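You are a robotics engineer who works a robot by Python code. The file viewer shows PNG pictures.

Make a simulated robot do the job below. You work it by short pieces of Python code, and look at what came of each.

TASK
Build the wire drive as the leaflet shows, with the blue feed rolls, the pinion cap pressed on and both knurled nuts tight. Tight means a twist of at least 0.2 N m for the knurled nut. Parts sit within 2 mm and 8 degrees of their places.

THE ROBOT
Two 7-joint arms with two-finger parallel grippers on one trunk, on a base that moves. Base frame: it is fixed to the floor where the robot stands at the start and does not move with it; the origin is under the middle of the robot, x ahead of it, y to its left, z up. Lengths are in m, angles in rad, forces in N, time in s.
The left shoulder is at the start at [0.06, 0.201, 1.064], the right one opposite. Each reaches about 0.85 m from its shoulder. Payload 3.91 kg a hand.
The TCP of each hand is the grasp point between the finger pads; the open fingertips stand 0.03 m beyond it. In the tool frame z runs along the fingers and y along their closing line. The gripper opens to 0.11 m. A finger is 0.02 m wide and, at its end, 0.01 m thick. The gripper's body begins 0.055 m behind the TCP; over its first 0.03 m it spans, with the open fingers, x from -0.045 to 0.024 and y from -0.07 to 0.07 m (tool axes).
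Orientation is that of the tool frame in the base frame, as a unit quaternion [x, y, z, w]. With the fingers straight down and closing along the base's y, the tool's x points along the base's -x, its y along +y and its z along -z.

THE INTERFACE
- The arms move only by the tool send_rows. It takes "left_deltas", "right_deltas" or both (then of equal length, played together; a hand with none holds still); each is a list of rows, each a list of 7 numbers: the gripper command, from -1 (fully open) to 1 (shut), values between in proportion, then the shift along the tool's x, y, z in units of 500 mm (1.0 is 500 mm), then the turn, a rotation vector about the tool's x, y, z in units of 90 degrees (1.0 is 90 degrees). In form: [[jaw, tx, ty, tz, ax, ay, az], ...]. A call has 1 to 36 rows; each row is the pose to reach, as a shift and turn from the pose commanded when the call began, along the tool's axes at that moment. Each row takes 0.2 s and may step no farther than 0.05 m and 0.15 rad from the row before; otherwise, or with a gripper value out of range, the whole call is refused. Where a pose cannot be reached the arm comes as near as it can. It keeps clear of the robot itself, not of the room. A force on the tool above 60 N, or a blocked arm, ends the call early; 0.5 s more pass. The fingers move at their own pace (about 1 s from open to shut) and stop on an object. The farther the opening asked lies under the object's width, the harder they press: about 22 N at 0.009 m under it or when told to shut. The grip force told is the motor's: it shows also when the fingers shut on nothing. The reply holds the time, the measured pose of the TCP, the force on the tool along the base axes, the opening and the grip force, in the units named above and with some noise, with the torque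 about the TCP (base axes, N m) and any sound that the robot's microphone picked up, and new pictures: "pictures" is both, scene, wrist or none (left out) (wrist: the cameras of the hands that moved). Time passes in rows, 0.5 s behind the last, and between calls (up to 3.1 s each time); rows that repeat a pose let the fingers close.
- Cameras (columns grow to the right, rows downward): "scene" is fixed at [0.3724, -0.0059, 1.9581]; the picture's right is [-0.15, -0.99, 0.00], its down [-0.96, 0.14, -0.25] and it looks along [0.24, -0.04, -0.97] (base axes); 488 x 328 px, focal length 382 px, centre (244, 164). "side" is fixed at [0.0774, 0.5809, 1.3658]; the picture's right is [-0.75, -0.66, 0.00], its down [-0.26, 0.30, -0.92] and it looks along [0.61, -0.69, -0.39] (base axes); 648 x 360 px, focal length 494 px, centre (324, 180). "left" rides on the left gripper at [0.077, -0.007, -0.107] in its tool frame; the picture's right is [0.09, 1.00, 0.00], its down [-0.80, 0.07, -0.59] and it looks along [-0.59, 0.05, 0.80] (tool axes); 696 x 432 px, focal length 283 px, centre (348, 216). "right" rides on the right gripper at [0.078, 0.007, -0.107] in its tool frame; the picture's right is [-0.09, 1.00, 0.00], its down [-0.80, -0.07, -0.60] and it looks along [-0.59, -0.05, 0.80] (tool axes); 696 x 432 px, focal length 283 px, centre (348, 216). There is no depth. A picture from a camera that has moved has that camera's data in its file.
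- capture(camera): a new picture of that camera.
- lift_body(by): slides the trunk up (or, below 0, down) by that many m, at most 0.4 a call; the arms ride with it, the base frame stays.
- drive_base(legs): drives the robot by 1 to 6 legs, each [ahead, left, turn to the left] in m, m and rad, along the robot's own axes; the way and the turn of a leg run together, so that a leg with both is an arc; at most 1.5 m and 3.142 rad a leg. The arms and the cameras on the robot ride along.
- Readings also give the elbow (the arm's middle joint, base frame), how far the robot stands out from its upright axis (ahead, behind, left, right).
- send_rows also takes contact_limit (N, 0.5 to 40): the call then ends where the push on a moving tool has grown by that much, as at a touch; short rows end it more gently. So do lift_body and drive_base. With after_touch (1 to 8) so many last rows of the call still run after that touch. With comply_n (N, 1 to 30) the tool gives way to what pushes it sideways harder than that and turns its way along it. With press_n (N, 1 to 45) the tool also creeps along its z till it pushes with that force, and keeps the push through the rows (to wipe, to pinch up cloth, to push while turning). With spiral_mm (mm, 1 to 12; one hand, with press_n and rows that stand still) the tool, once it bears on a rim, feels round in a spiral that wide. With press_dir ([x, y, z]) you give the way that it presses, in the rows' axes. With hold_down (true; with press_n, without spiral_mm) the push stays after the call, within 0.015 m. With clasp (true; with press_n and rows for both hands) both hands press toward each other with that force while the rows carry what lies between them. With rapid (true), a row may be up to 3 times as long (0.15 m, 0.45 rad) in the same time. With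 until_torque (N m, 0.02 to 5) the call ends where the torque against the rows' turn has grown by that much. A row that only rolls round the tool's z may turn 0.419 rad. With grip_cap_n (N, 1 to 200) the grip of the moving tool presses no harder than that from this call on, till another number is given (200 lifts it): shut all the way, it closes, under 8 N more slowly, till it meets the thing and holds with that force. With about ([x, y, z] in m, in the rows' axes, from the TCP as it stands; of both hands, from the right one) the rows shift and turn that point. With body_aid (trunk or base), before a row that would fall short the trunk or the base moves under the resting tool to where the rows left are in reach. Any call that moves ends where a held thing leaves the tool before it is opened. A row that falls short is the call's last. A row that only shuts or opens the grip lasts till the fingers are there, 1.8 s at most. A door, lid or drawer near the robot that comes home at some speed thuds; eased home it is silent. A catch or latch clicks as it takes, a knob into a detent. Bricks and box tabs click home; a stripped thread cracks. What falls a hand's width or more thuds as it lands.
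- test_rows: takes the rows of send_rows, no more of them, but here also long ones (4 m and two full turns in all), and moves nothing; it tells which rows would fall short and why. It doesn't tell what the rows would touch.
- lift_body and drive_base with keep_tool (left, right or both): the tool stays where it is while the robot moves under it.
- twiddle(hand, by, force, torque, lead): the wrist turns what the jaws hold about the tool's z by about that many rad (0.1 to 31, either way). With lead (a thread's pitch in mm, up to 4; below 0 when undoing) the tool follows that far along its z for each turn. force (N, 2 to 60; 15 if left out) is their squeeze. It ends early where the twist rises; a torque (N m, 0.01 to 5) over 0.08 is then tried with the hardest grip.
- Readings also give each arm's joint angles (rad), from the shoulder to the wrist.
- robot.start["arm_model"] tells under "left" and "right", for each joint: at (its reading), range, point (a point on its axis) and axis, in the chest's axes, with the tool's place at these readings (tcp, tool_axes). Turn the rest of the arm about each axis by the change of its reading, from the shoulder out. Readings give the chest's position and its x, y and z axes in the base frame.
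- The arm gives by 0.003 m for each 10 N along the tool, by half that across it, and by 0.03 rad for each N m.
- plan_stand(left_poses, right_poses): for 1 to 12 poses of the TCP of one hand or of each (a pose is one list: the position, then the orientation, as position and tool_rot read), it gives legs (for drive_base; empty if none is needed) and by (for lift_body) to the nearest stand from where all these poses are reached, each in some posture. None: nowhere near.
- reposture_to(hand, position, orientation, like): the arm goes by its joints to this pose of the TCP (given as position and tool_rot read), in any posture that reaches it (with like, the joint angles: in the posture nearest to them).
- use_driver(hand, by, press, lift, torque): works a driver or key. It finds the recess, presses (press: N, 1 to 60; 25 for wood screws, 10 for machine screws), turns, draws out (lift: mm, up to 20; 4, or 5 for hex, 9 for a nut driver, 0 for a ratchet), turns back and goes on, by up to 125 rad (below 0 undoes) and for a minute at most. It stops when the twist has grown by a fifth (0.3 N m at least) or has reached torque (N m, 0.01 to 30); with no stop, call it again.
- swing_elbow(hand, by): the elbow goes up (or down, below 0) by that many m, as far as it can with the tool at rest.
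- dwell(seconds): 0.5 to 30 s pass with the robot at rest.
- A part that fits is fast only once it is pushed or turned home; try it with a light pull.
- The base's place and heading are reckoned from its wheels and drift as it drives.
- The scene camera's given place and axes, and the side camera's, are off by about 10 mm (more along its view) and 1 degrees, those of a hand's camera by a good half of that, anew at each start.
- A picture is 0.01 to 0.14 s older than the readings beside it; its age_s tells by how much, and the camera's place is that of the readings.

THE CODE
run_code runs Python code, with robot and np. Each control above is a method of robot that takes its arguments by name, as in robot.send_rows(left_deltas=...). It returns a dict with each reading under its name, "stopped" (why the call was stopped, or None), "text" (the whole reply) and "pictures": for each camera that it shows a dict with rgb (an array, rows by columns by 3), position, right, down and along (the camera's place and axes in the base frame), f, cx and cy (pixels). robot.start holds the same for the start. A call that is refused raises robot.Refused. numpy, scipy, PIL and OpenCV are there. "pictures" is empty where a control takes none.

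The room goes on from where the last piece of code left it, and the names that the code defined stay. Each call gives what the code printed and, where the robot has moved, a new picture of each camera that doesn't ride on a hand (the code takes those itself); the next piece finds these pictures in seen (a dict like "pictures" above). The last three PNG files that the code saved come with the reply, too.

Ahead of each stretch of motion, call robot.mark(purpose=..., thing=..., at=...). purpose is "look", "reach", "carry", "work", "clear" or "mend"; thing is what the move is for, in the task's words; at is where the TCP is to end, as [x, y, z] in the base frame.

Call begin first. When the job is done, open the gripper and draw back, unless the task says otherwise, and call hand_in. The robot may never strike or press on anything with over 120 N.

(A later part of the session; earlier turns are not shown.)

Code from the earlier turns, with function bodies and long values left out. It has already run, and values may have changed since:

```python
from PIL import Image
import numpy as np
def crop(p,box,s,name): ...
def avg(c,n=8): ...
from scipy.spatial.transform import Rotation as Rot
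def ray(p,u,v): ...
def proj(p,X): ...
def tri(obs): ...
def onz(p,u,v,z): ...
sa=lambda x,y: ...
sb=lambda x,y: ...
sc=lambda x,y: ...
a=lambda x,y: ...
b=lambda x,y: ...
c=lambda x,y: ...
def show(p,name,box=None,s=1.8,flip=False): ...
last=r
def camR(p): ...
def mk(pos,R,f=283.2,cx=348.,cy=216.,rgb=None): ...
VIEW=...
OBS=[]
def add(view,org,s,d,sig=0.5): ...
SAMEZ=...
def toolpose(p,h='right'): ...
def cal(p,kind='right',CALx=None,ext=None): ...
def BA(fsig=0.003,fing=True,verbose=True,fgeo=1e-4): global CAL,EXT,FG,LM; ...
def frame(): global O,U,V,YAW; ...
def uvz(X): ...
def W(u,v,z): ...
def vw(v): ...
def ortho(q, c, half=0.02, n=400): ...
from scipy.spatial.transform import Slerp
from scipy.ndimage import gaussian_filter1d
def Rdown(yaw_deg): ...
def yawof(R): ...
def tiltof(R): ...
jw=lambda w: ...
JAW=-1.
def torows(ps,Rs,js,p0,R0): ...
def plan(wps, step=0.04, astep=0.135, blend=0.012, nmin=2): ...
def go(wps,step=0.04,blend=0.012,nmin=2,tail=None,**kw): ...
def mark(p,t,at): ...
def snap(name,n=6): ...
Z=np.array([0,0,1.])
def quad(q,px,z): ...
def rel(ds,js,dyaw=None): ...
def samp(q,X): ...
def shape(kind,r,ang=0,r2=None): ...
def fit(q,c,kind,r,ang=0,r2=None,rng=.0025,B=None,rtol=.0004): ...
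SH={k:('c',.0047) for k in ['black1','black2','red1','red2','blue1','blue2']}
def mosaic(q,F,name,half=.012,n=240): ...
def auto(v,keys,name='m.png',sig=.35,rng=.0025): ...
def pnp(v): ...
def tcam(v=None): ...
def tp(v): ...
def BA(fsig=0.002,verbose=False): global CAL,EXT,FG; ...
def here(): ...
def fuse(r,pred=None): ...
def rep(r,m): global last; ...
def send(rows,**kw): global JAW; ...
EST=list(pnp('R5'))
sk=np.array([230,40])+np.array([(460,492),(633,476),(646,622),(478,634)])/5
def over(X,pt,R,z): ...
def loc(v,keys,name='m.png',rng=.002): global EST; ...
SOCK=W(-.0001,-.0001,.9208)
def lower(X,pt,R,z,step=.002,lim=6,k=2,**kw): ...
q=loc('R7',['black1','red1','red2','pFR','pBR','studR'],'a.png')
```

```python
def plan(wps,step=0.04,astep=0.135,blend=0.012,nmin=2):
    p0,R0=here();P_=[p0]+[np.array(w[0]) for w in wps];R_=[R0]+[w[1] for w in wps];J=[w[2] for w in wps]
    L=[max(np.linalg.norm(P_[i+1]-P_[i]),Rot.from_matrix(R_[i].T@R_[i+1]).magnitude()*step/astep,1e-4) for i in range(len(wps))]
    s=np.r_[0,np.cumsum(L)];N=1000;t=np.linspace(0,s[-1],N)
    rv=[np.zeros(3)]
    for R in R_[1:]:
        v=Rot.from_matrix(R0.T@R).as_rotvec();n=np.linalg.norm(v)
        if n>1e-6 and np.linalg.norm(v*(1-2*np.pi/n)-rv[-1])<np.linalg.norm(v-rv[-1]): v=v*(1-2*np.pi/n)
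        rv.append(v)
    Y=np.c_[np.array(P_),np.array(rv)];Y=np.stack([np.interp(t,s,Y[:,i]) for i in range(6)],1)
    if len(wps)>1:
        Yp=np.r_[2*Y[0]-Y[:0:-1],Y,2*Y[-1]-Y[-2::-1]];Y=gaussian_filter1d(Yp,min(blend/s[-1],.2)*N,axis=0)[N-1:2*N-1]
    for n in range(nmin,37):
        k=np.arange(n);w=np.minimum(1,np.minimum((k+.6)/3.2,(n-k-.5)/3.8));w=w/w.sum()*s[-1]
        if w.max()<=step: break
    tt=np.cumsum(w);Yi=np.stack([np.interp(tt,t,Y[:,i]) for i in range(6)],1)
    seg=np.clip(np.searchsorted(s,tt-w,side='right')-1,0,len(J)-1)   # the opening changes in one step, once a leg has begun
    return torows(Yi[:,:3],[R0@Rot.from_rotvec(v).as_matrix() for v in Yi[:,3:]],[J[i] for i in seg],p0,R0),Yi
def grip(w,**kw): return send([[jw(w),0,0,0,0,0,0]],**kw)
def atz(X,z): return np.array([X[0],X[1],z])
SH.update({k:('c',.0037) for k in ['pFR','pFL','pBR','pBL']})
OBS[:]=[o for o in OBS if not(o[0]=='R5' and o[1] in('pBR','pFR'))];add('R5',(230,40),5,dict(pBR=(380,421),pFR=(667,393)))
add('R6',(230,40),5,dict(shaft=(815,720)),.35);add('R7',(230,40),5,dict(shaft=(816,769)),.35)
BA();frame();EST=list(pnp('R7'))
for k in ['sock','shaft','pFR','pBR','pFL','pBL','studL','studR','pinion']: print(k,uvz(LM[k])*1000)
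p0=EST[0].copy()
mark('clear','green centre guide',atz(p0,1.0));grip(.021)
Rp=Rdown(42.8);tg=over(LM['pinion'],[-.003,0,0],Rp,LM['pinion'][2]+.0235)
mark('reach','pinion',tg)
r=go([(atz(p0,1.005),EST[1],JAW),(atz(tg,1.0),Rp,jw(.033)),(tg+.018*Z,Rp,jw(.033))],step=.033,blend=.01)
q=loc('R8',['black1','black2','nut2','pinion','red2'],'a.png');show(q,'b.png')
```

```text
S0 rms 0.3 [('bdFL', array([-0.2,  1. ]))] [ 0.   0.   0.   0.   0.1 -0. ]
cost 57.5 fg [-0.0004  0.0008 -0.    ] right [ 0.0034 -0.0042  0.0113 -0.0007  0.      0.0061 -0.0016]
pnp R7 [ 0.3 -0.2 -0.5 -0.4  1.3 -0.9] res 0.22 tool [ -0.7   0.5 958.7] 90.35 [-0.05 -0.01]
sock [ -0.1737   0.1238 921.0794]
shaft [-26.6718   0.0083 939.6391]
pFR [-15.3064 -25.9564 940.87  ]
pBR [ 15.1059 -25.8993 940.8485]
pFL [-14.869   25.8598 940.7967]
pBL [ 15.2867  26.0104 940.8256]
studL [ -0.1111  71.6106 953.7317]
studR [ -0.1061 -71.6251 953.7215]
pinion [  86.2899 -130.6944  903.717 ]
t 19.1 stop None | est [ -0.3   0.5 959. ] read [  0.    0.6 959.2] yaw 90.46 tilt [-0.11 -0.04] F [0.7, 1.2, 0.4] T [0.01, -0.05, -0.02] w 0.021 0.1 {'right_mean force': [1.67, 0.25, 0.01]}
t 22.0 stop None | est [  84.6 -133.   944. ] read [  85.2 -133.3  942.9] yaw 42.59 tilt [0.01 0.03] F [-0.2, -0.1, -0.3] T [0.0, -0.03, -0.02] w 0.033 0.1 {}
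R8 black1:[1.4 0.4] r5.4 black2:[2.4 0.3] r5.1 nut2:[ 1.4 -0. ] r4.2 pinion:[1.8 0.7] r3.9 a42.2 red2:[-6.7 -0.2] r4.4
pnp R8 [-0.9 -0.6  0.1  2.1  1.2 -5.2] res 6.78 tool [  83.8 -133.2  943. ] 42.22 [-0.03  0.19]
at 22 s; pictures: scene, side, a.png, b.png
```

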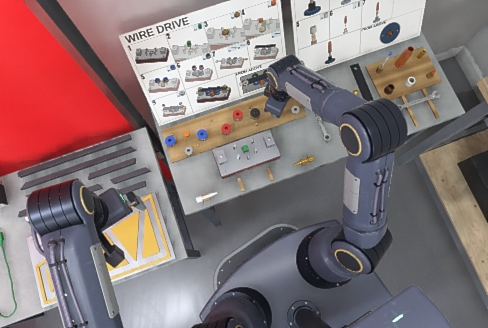

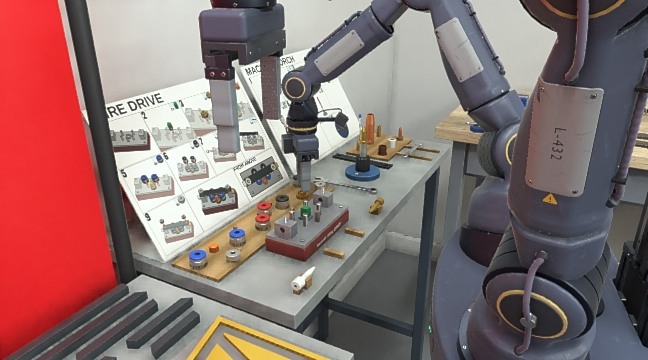

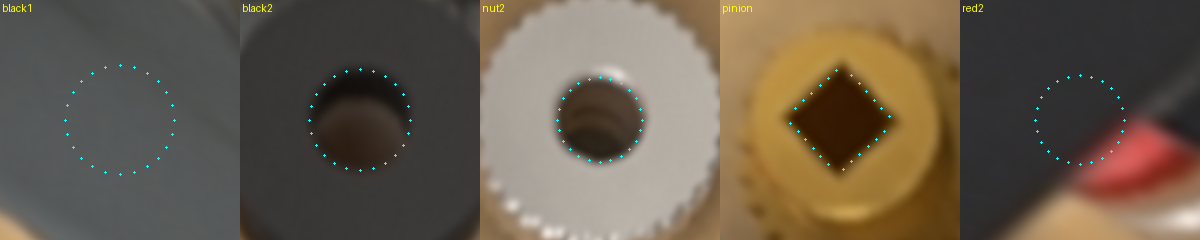

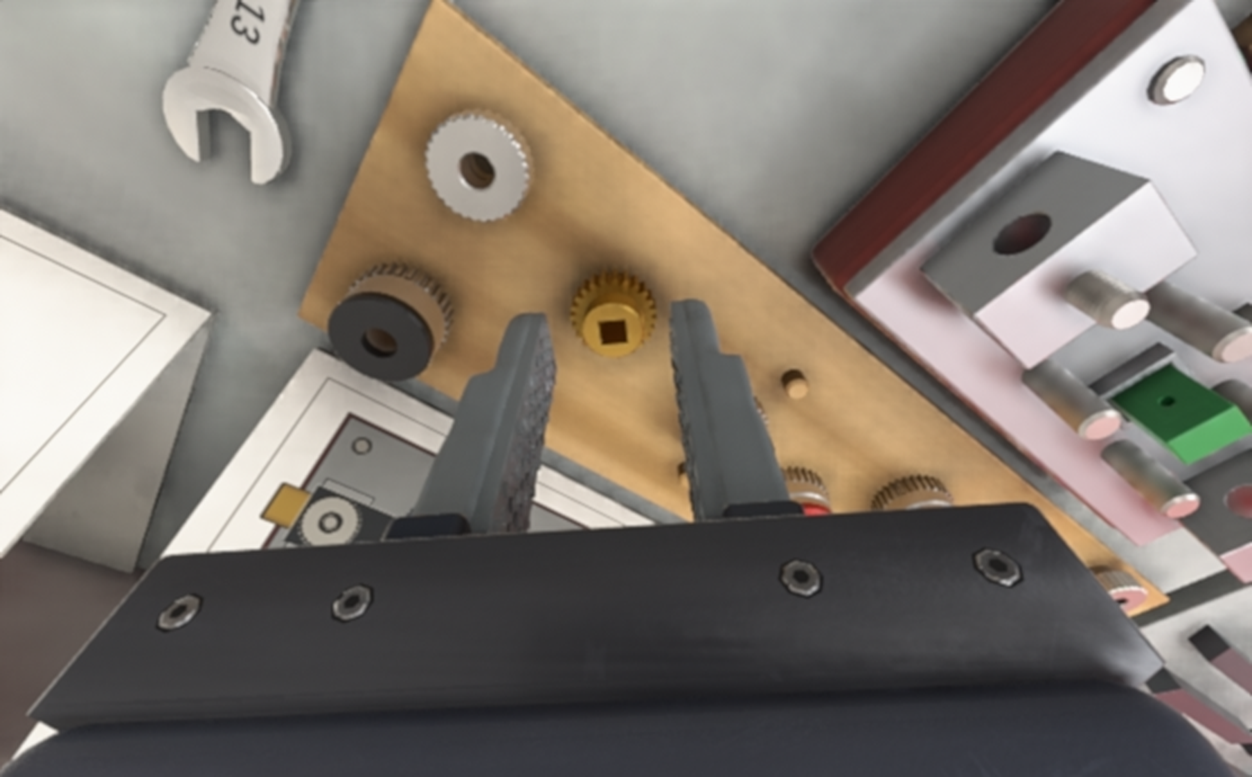

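```python
def drop(v,*ks): OBS[:]=[o for o in OBS if not(o[0]==v and o[1] in ks)]
def vis(X,r=.005,held=None):
    P_,R_=EST;t=tcam();w=last['right_width']/2
    for d in [0*U,r*U,-r*U,r*V,-r*V]:
        x=R_.T@(X+d-P_)
        if (x-t['position'])@t['along']<.02: return False
        uv=proj(t,x)
        if not(2<uv[0]<694 and 2<uv[1]<430): return False
        s=t['position']+np.linspace(0,1,400)[:,None]*(x-t['position'])
        if np.any((s[:,0]<.025)&(abs(s[:,1])<.07)&(s[:,2]<-.052)): return False
        if np.any((abs(s[:,0])<.011)&(abs(s[:,1])>w-.001)&(abs(s[:,1])<w+np.where(s[:,2]>.003,.012,.016))&(s[:,2]<.031)): return False
        if held and np.any((abs(s[:,0])<held[0])&(abs(s[:,1])<w+.002)&(s[:,2]>.016)&(s[:,2]<held[1])): return False
    return np.linalg.norm(R_.T@(X-P_)-t['position'])<.3
SH['scrR']=SH['scrL']=('c',.0032)
ACT=['black1','black2','red1','red2','blue1','blue2','nut1','nut2','pinion','pFR','pFL','pBR','pBL','shaft','studR','studL','scrR','scrL']
def loc(v,name='m.png',held=None,rng=.0025,new=True,skip=()):
    global EST
    if new: snap(v)
    p=VIEW[v][1];a,A=toolpose(p);EXT[v]=np.r_[EST[0]-a,0,0,0];OBS[:]=[o for o in OBS if o[0]!=v]
    keys=[k for k in ACT if k not in skip and vis(LM[k],held=held)]
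    auto(v,keys,name,rng=rng);EST=list(pnp(v))
    for it in range(3):
        q=vw(v);e={o[1]:np.abs(proj(q,LM[o[1]])-o[2]).max() for o in OBS if o[0]==v};k=max(e,key=e.get)
        if e[k]<1.5: break
        print('dropped',k,round(e[k],1));drop(v,k);EST=list(pnp(v))
    return vw(v)
q=loc('R8','a.png',new=False)
f=fit(q,W(0,-.0845,LM['holeL'][2]),'c',.0053,B=np.array([U,Z]));print(uvz(f['c']),f['r']);add('R8',(0,0),1,dict(holeR=proj(q,f['c'])),.35)
BA();frame();EST=list(pnp('R8'));show(q,'c.png',(480,60,696,300),5)
Rp=Rdown(42.7);tg=over(LM['pinion'],[-.003,0,0],Rp,LM['pinion'][2]+.0238)
r=lower(LM['pinion'],[-.003,0,0],Rp,tg[2],step=.004,lim=5)
if abs(r['right_force'][2])<2.5 and not r['stopped']:
    ACT.remove('pinion');grip(.006)
    q=loc('R9','m.png');show(q,'b.png',(260,110,420,240),7)
```

```text
R8 black2:[0.7 0.2] r5.0 nut2:[ 0.2 -0.2] r4.2 pinion:[0.5 0.2] r3.8 a42.3 pBR:[ 0.3 -0.2] r4.1 studR:[0.4 0.2] r3.1 scrR:[0.2 0.9] r3.4
pnp R8 [-1.  -1.  -0.1  1.1 -0.3  1.3] res 1.04 tool [  83.5 -133.3  942.8] 42.59 [0.04 0.12]
[ 0.0003 -0.0845  0.9315] 0.005264005348066681
S0 rms 0.3 [('bdFL', array([-0.2,  1.1]))] [ 0.   0.   0.   0.   0.1 -0. ]
cost 60.9 fg [-0.0004  0.0008 -0.    ] right [ 0.0034 -0.0043  0.0112 -0.001   0.0003  0.0058 -0.0012]
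pnp R8 [-0.8 -0.7  0.   0.2  0.7  0.1] res 0.26 tool [  83.4 -133.3  942.8] 42.5 [-0.02  0.08]
t 23.3 stop None | est [  84.3 -132.7  927.8] read [  84.7 -132.7  927.9] yaw 42.59 tilt [-0.01  0.  ] F [-0.2, 0.2, -0.4] T [-0.02, -0.01, -0.02] w 0.033 0.1 {}
t 24.3 stop None | est [  84.5 -132.8  927.7] read [  84.7 -133.   927.7] yaw 42.59 tilt [-0.04 -0.  ] F [-1.0, 0.1, -0.3] T [0.01, 0.05, -0.02] w 0.018 21.9 {'right_mean force': [0.02, -0.16, 0.17]}
R9 black2:[ 0.2 -0.1] r5.0 nut2:[ 0.1 -0.2] r4.2 studR:[ 0.2 -0. ] r3.1
pnp R9 [-0.8 -0.9  0.8 -0.1  0.   0.6] res 0.21 tool [  84.3 -132.7  927.7] 42.59 [-0.09 -0.01]
at 24 s; pictures: scene, side, c.png, m.png, b.png
```

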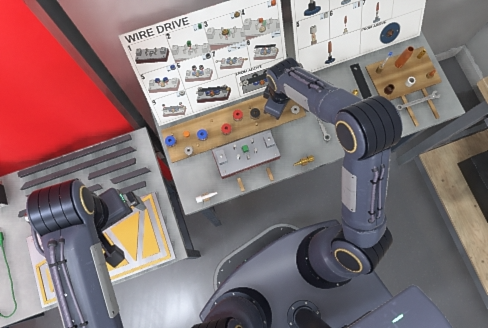

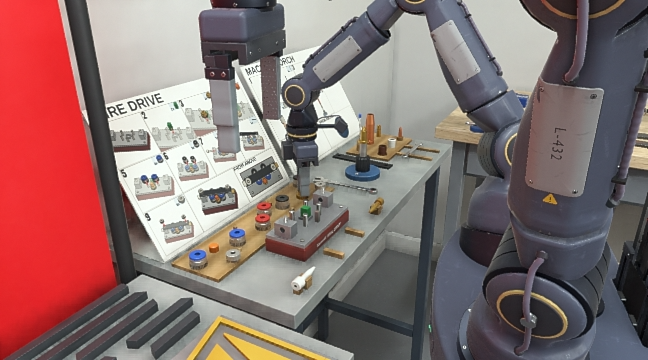

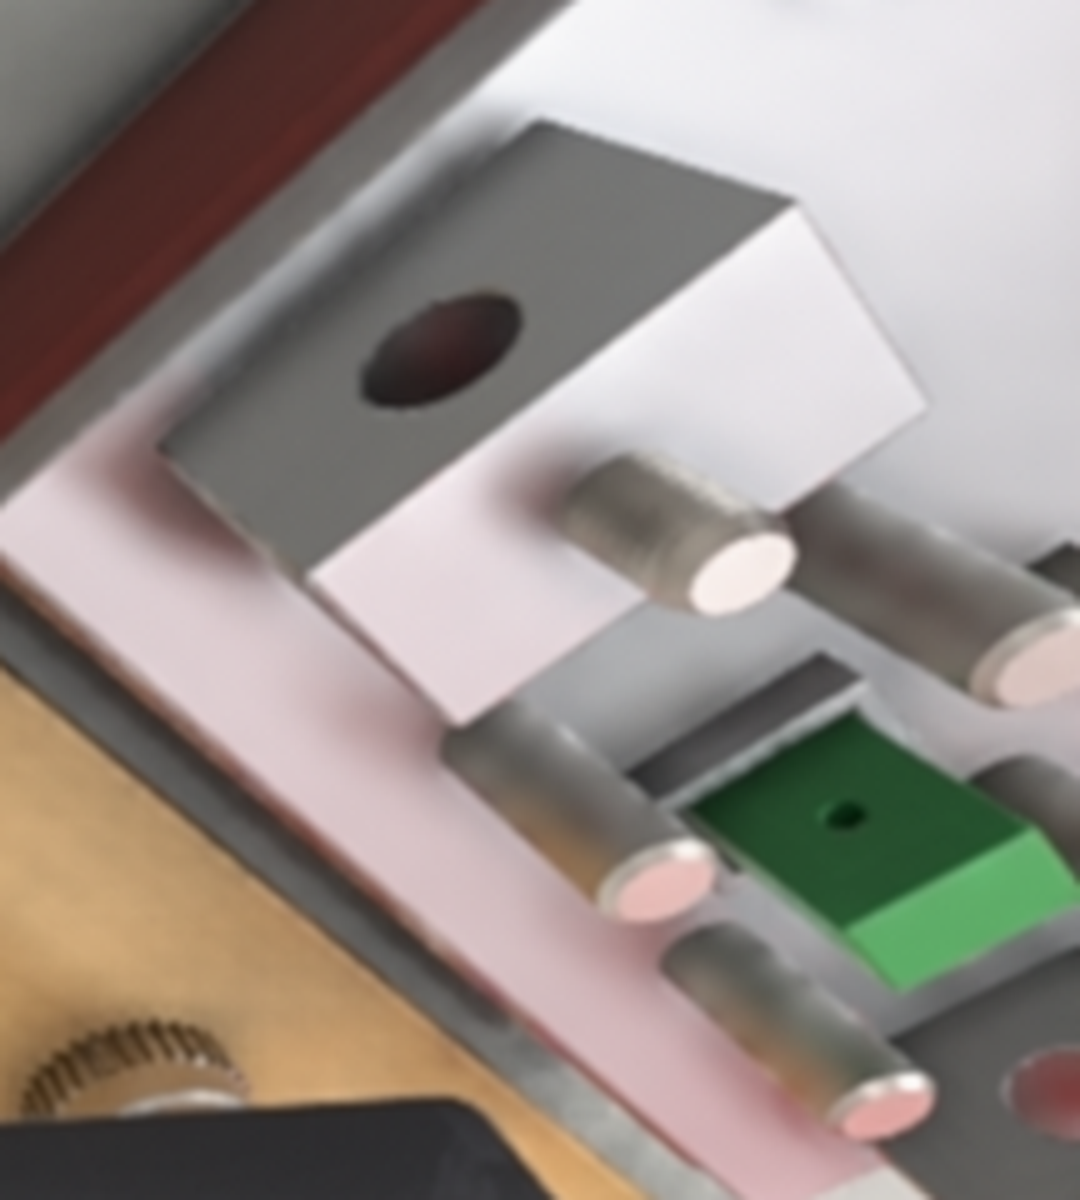

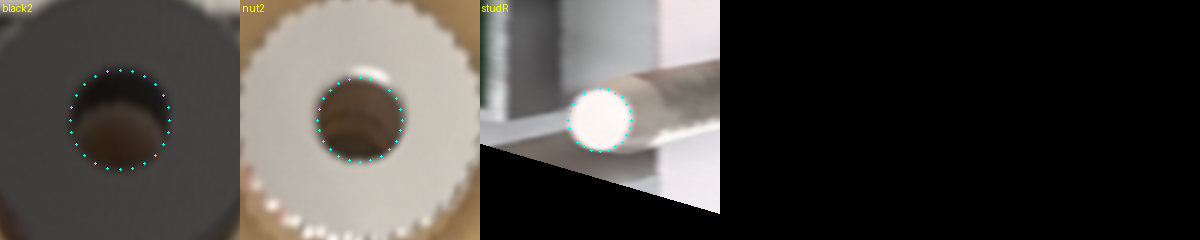

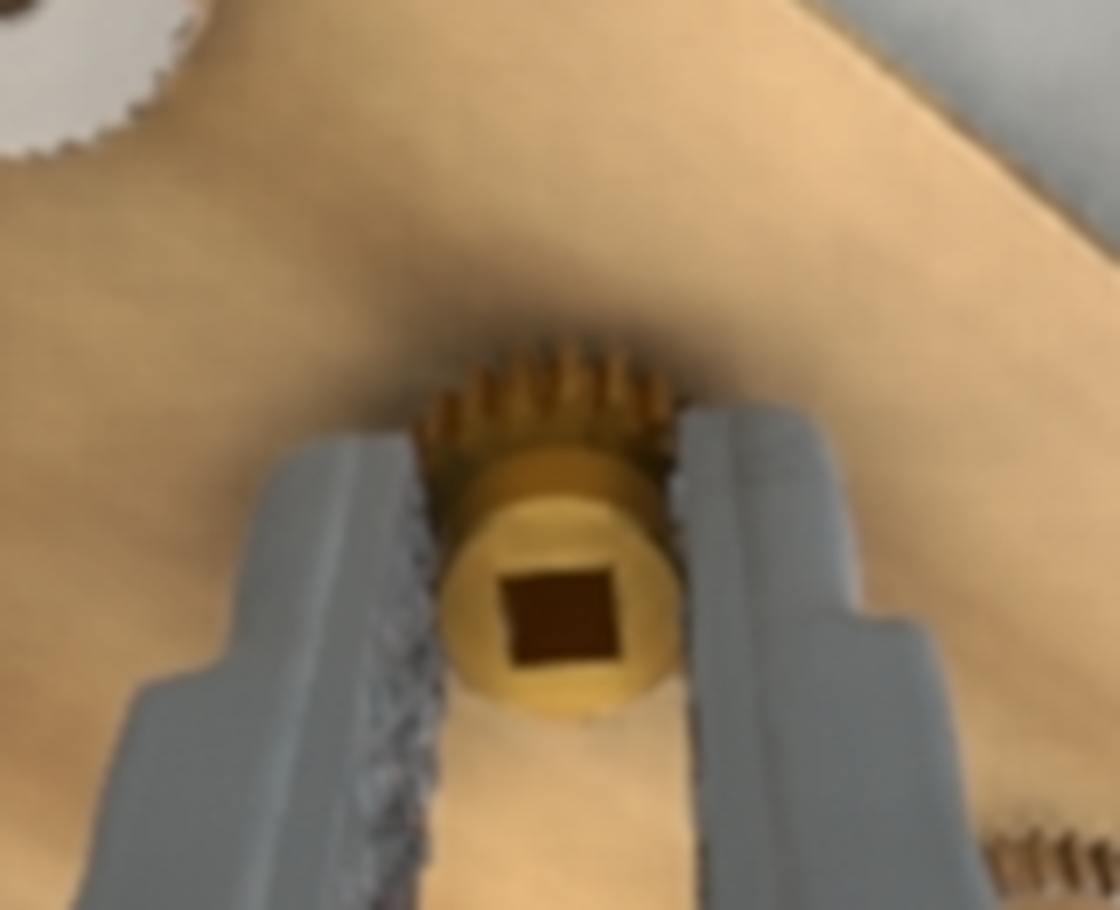

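```python
def inhand(v,c,*sh,**kw):
    f=fit(tcam(v),np.array(c,float),*sh,B=np.eye(3)[:2],**kw);print('in hand',(f['c']*1e3).round(2),'r',round(f['r']*1e3,2),'ang',round(f['ang'],1),'s',round(f['s'],1));return f
zt=EST[0][2]-LM['pinion'][2];f=inhand('R9',[-.003,0,zt],'s',.004,0.);ZPICK=EST[0][2]
PT=np.array([*f['c'][:2],zt+.0165])
def carry(tg,R,zc,step=.035,up=.03,jaw=None,dn=.015):
    p0,R0=here();j=JAW if jaw is None else jaw;d=tg-p0;d[2]=0;n=np.linalg.norm(d);d/=n
    return go([(p0+up*Z,R0,JAW),(atz(p0+d*min(.02,n*.2),max(zc,p0[2]+up)),Slerp([0,1],Rot.from_matrix([R0,R]))(.08).as_matrix(),j),(atz(tg-d*min(.012,n*.2),zc),R,j),(tg+dn*Z,R,j),(tg,R,j)],step=step,blend=.01)
Rp=Rdown(f['ang'])
mark('carry','pinion',over(LM['shaft'],PT,Rp,ZPICK+.0276))
r=carry(over(LM['shaft'],PT,Rp,LM['shaft'][2]+PT[2]+.006),Rp,1.018)
q=loc('R10','a.png',held=(.014,.042));show(q,'b.png');f=inhand('R10',f['c'],'s',.004,0.);print(uvz(EST[0]+EST[1]@PT)*1e3,uvz(LM['shaft'])*1e3)
```

```text
in hand [-2.74 -0.1  23.85] r 3.88 ang -0.6 s 8.3
t 27.3 stop None | est [-29.9   0.6 986. ] read [-30.3   1.  986. ] yaw -0.42 tilt [ 0.15 -0.29] F [0.1, -0.6, -0.3] T [0.01, 0.02, 0.0] w 0.018 22.1 {}
R10 nut1:[-0.5  0.1] r3.9 studR:[-3.   2.7] r2.5 studL:[-2.8 -3.4] r2.4 scrR:[ 0.3 -1.3] r3.3 scrL:[0.3 0.3] r3.2
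pnp R10 [ 0.5 -0.6  1.5 -3.4 -1.2 -1.4] res 4.62 tool [-30.3   0.6 987.6] -0.54 [ 0.13 -0.41]
dropped studL 4.6
pnp R10 [ 0.5 -1.3  0.6 -1.2 -1.6 -0.9] res 3.72 tool [-30.4   0.2 986.7] -0.52 [ 0.18 -0.3 ]
dropped studR 3.7
pnp R10 [ 1.  -0.6 -1.3  0.9 -1.5 -1.1] res 0.71 tool [-29.7   0.9 984.9] -0.53 [ 0.2  -0.17]
in hand [-2.82 -0.03 23.85] r 4.05 ang -0.3 s 6.7
[-26.8245   0.6672 944.5432] [-26.7011   0.0223 939.6189]
at 27 s; pictures: scene, side, a.png, b.png
```

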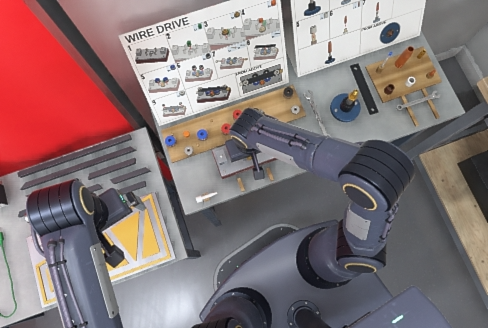

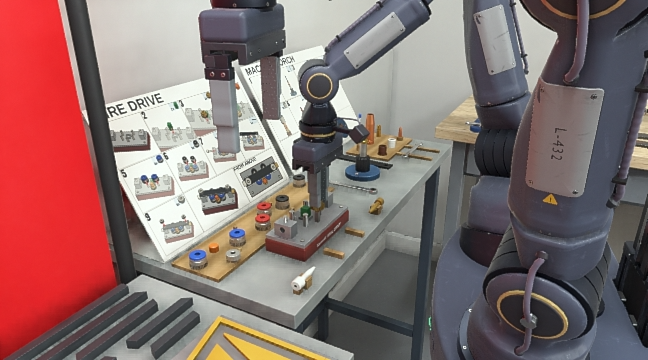

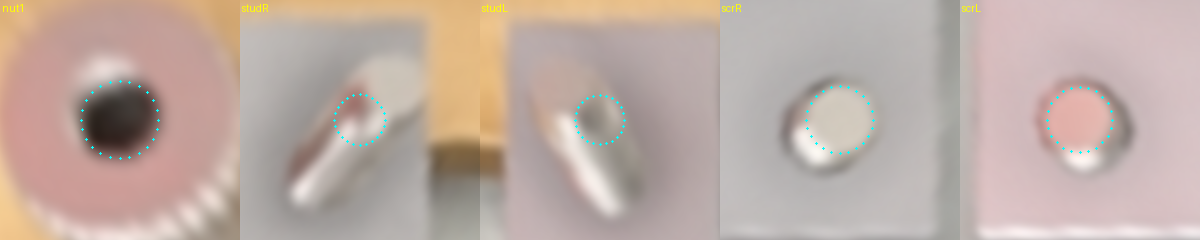

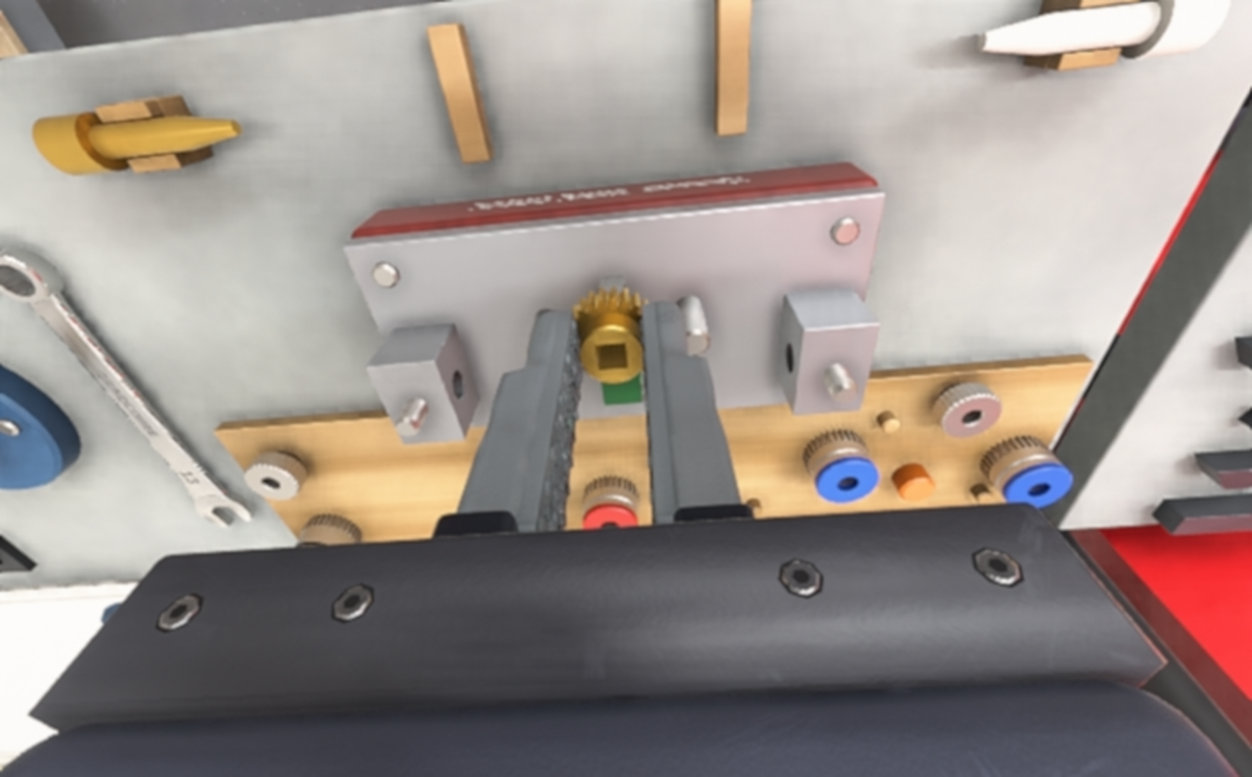

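```python
show(q,'a.png',(180,115,290,255),8);show(q,'b.png',(410,95,520,235),8);show(q,'c.png',(290,140,400,230),10)
```

```text
at 27 s; pictures: a.png, b.png, c.png
```

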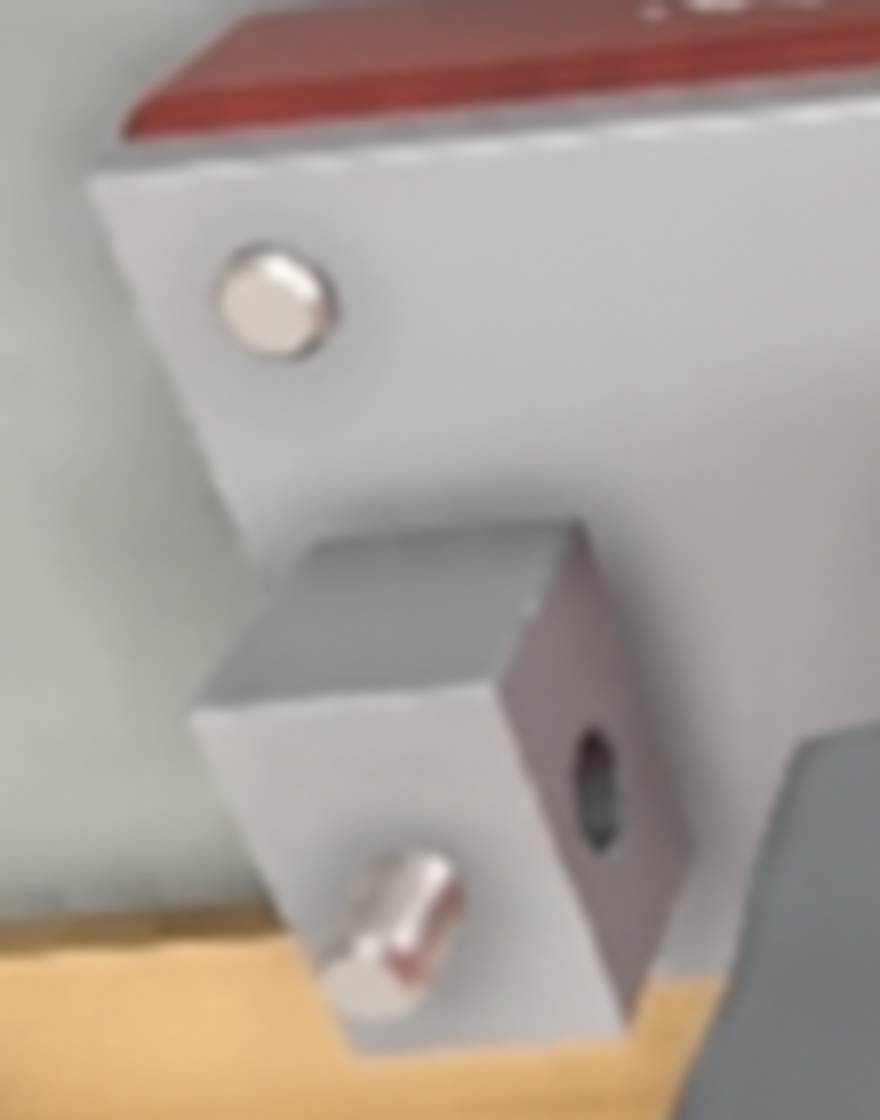

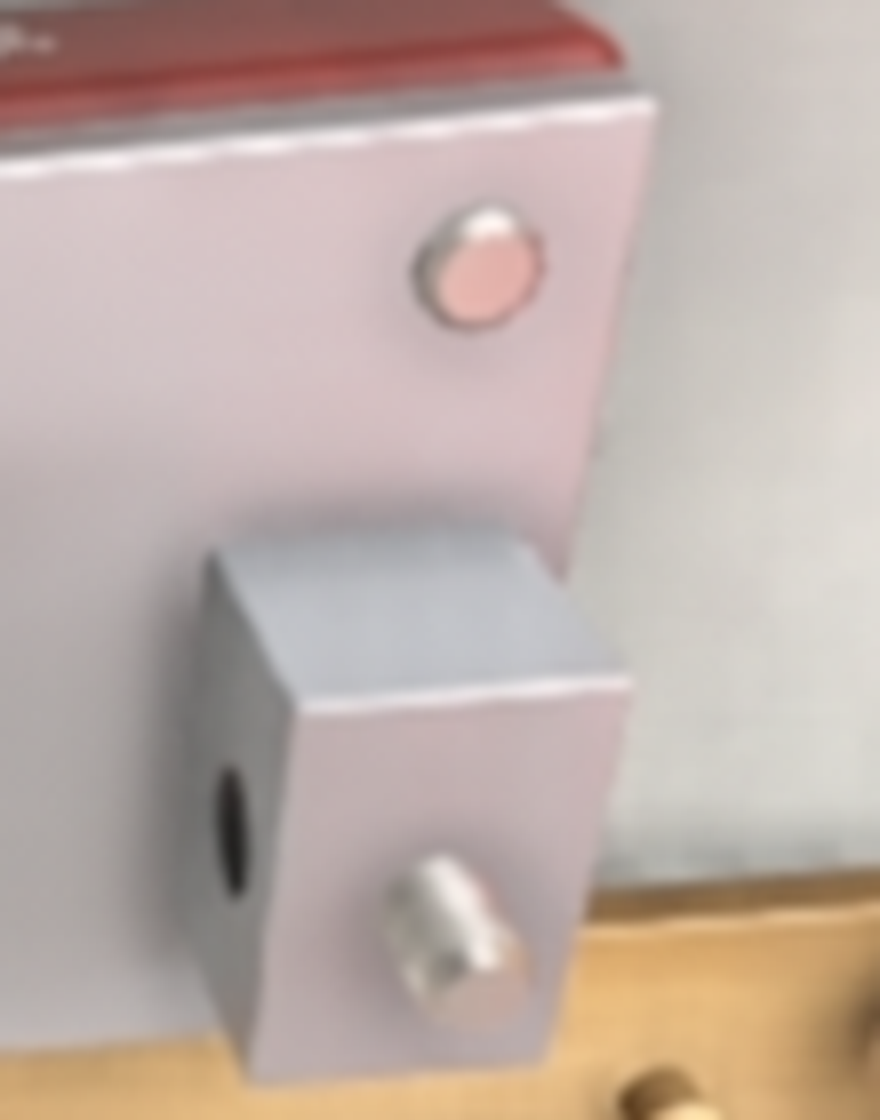

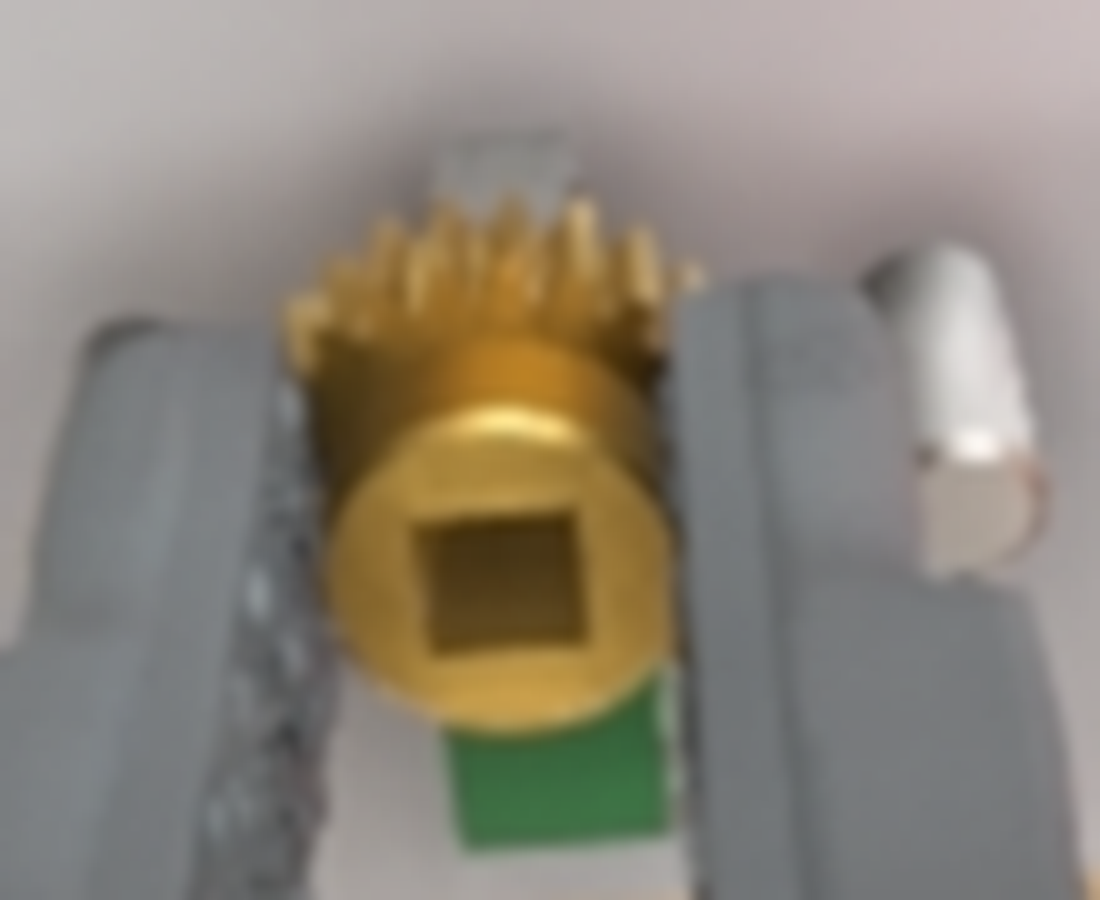

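```python
add('R8',(480,60),5,dict(Rof=(797,203),Rif=(931,406),Rib=(460,727),Rob=(308,578),pBR=(662,888),pBL=(884,1111)),.5)
add('R5',(230,40),5,dict(Rib=(290,55),Rif=(672,10)),.5);add('R6',(230,40),5,dict(Rib=(247,107),Rif=(703,56)),.5);add('R7',(230,40),5,dict(Rib=(203,116),Rif=(703,64)),.5)
add('R1',(260,10),6.5,dict(Rof=(86,350),Rif=(219,364),Rib=(212,574),Lif=(870,474),Lof=(990,492),Lob=(942,686),Lib=(826,669)),.5)
add('L1',(0,10),4.6,dict(Lif=(646,430),Lof=(733,454),Lob=(738,563),Rif=(177,284),Rib=(211,407)),.6)
add('D0',(250,170),11,dict(Lof=(447,629),Lob=(266,584),Lif=(516,565),Rif=(855,297),Rib=(693,261),Rof=(913,247)),.5)
add('R10',(180,115),8,dict(Rof=(189,716),Rif=(494,684),Rib=(627,1038),Rob=(355,1060),studR=(366,991),scrR=(270,310),holeRi=(596,790)),.35)
add('R10',(410,95),8,dict(Lif=(300,709),Lof=(636,682),Lob=(546,1064),Lib=(247,1083),studL=(485,1003)),.35)
add('R10',(290,140),10,dict(pFL=(973,516)),.35)
auto('R10',['blue1','blue2','nut2'],'m.png')
SAMEZ.append(['Rof','Rif','Rib','Rob','Lof','Lif','Lib','Lob'])
BA();frame();EST=list(pnp('R10'));q=vw('R10')
for k in ['sock','shaft','pFR','pBR','pFL','pBL','studL','studR','Rof','Rif','Rib','Rob','Lof','Lif','Lib','Lob','holeRi','holeL']: print(k,(uvz(LM[k])*1000).round(1))
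print('shaft foot',[uvz(onz(q,*p,.9150))*1e3 for p in np.array([290,140])+np.array([(437,141),(572,130)])/10])
print(uvz(EST[0]+EST[1]@PT)*1e3)
```

```text
R10 blue1:[-0.2  0.1] r4.5 blue2:[ 0.  -0.1] r4.5 nut2:[-0.9  1.2] r3.9
S0 rms 0.3 [('bdFL', array([-0.2,  1. ]))] [ 0.1  0.   0.   0.   0.1 -0. ]
D0 rms 0.27 [('brH1', array([-1. , -0.6]))] [ 0.   0.   0.   0.   0.  -0.1]
R1 rms 0.32 [('Rif', array([-0.2,  1.3]))] [-0.5 -0.1  0.2 -0.2  0.5 -0.3]
cost 85.7 fg [-0.0004  0.0008 -0.    ] right [ 0.0033 -0.0043  0.0114 -0.0011  0.001   0.0056 -0.0016]
pnp R10 [ 0.8 -0.5 -0.7 -0.2 -0.7 -0. ] res 0.37 tool [-30.    0.6 985.4] -0.43 [ 0.14 -0.23]
sock [ -0.1   0.  920.5]
shaft [-26.7  -0.1 939.2]
pFR [-15.3 -26.1 940.2]
pBR [ 15.3 -26.  940.1]
pFL [-15.2  26.2 940.1]
pBL [ 15.3  25.9 940.2]
studL [ -0.   71.8 953.6]
studR [ -0.  -71.9 953.5]
Rof [-17.5 -83.8 941. ]
Rif [-17.8 -60.4 940.8]
Rib [ 17.6 -60.3 941.1]
Rob [ 17.6 -83.7 941.1]
Lof [-18.   83.7 941.1]
Lif [-17.9  60.4 941.1]
Lib [ 17.   60.1 941. ]
Lob [ 17.2  83.7 941. ]
holeRi [ -0.6 -60.2 930.9]
holeL [ -0.5  83.7 930.9]
shaft foot [array([-30.486 ,  -4.4004, 915.    ]), array([-30.396 ,   4.1447, 915.    ])]
[-27.1926   0.2946 945.0378]
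at 27 s; pictures: m.png
```

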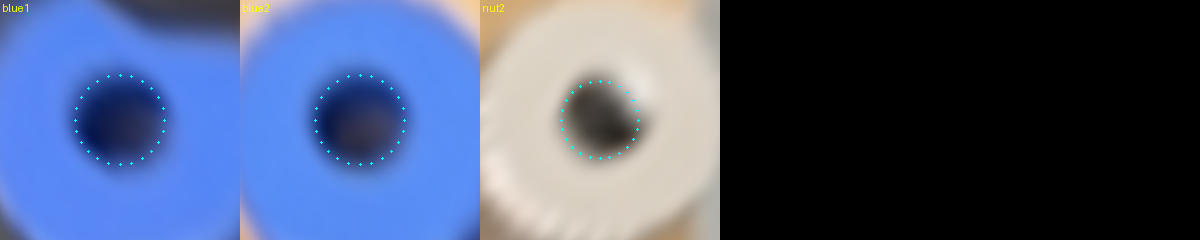

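```python
ZPICK=tp('R9')[0][2];DZ=tp('R7')[0][2]-tp('R4')[0][2];print(ZPICK,DZ)
r=lower(LM['shaft'],PT,Rdown(-.4),ZPICK+DZ-.0012,step=.0025,lim=6,k=1)
q=snap('R11');show(q,'a.png',(260,110,420,240),7)
```

```text
0.927705856973441 0.027542923782267525
t 30.1 stop None | est [-29.5  -0.7 954.9] read [-29.6  -1.5 955.7] yaw -0.33 tilt [0.36 0.34] F [-0.1, 0.6, 2.2] T [-0.01, -0.01, -0.02] w 0.018 21.9 {}
at 30 s; pictures: scene, side, a.png
```

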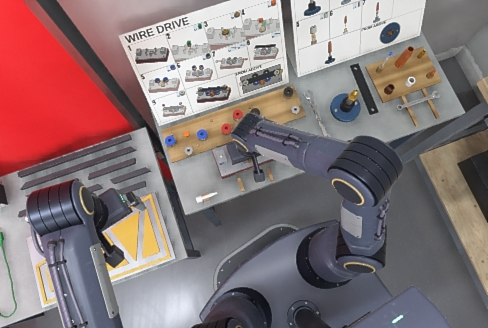

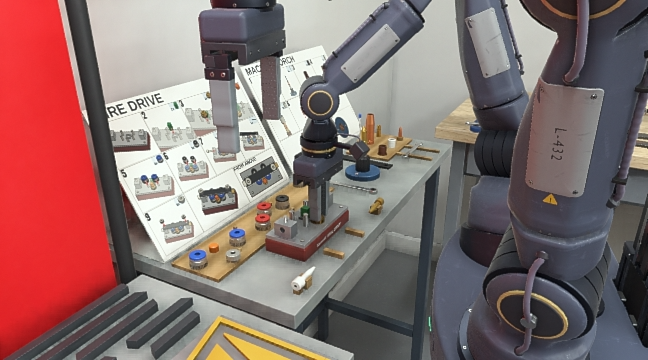

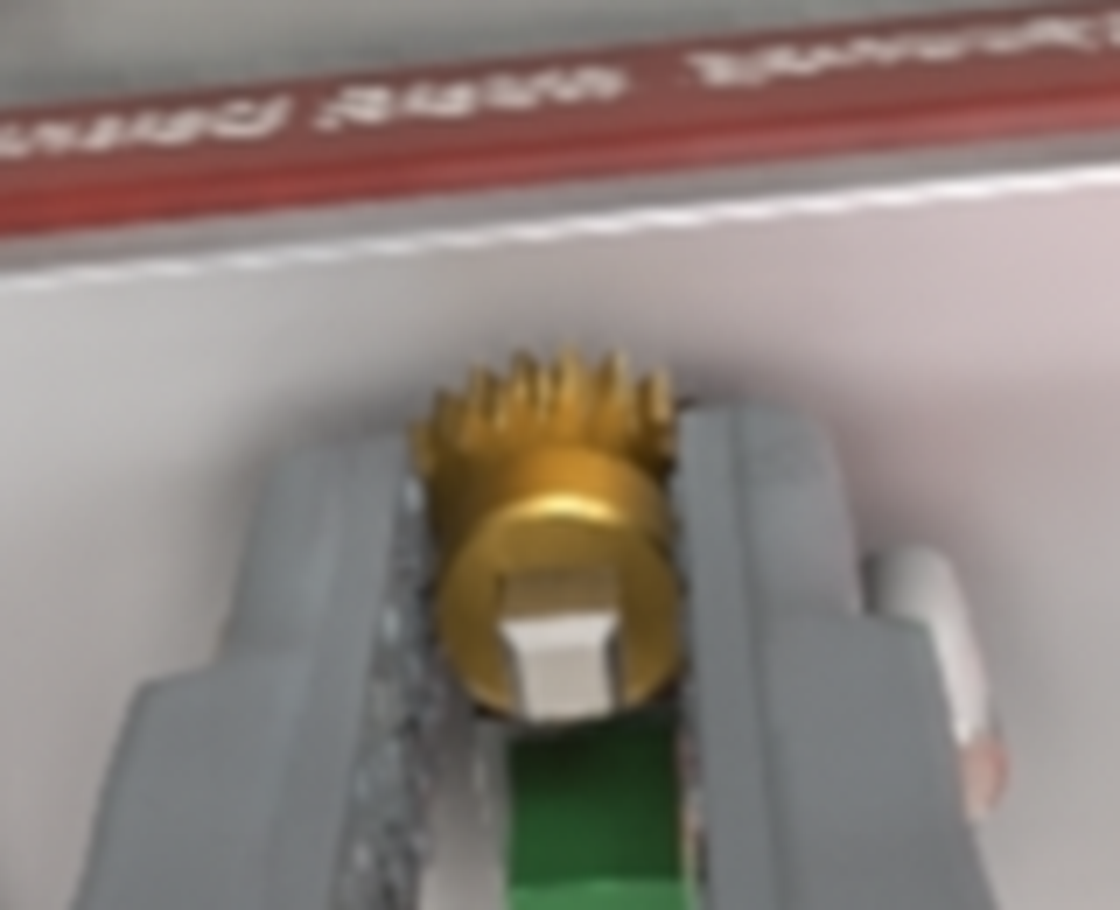

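```python
p0=EST[0].copy()
mark('clear','pinion',atz(p0,1.0));grip(.0235)
Rp=Rdown(0);tg=over(LM['cap'],[-.002,0,0],Rp,LM['cap'][2]+.0215)
mark('reach','pinion cap',tg)
r=carry(tg+.02*Z,Rp,1.003,up=.028,jaw=jw(.030))
q=loc('R12','a.png');show(q,'b.png')
f=fit(q,LM['cap'],'c',.0075);print(f);mosaic(q,{'cap':f},'c.png',.016,400)
```

```text
t 30.9 stop None | est [-29.6  -1.1 954.7] read [-29.6  -1.5 954.5] yaw -0.4 tilt [0.2  0.24] F [-0.6, -0.3, 0.0] T [0.01, -0.01, 0.0] w 0.0236 0.1 {'right_mean force': [-0.04, 0.02, 1.57]}
t 34.2 stop None | est [110.4 144.9 940.5] read [110.  144.7 940.7] yaw 0.16 tilt [-0.07 -0.03] F [0.1, 0.5, 0.3] T [-0.01, 0.0, 0.0] w 0.0297 0.1 {}
R12 red1:[ 0.4 -1. ] r5.0 red2:[ 0.4 -1.2] r4.9 blue1:[ 0.5 -0.9] r5.0 blue2:[ 0.4 -1. ] r5.0 nut1:[ 0.4 -0.6] r4.3
pnp R12 [ 0.1  1.4  0.4  0.7 -0.3  1. ] res 0.29 tool [110.  145.7 940.3] 0.14 [-0.11 -0.02]
{'c': array([0.7469, 0.1184, 0.8987]), 'd': array([-1.5095,  0.107 ]), 'r': np.float64(0.007931904117480272), 'r2': None, 'ang': np.float64(-2.215264054507508), 's': np.float64(4.088690913153227), 'kind': 'c'}
at 34 s; pictures: scene, side, a.png, b.png, c.png
```

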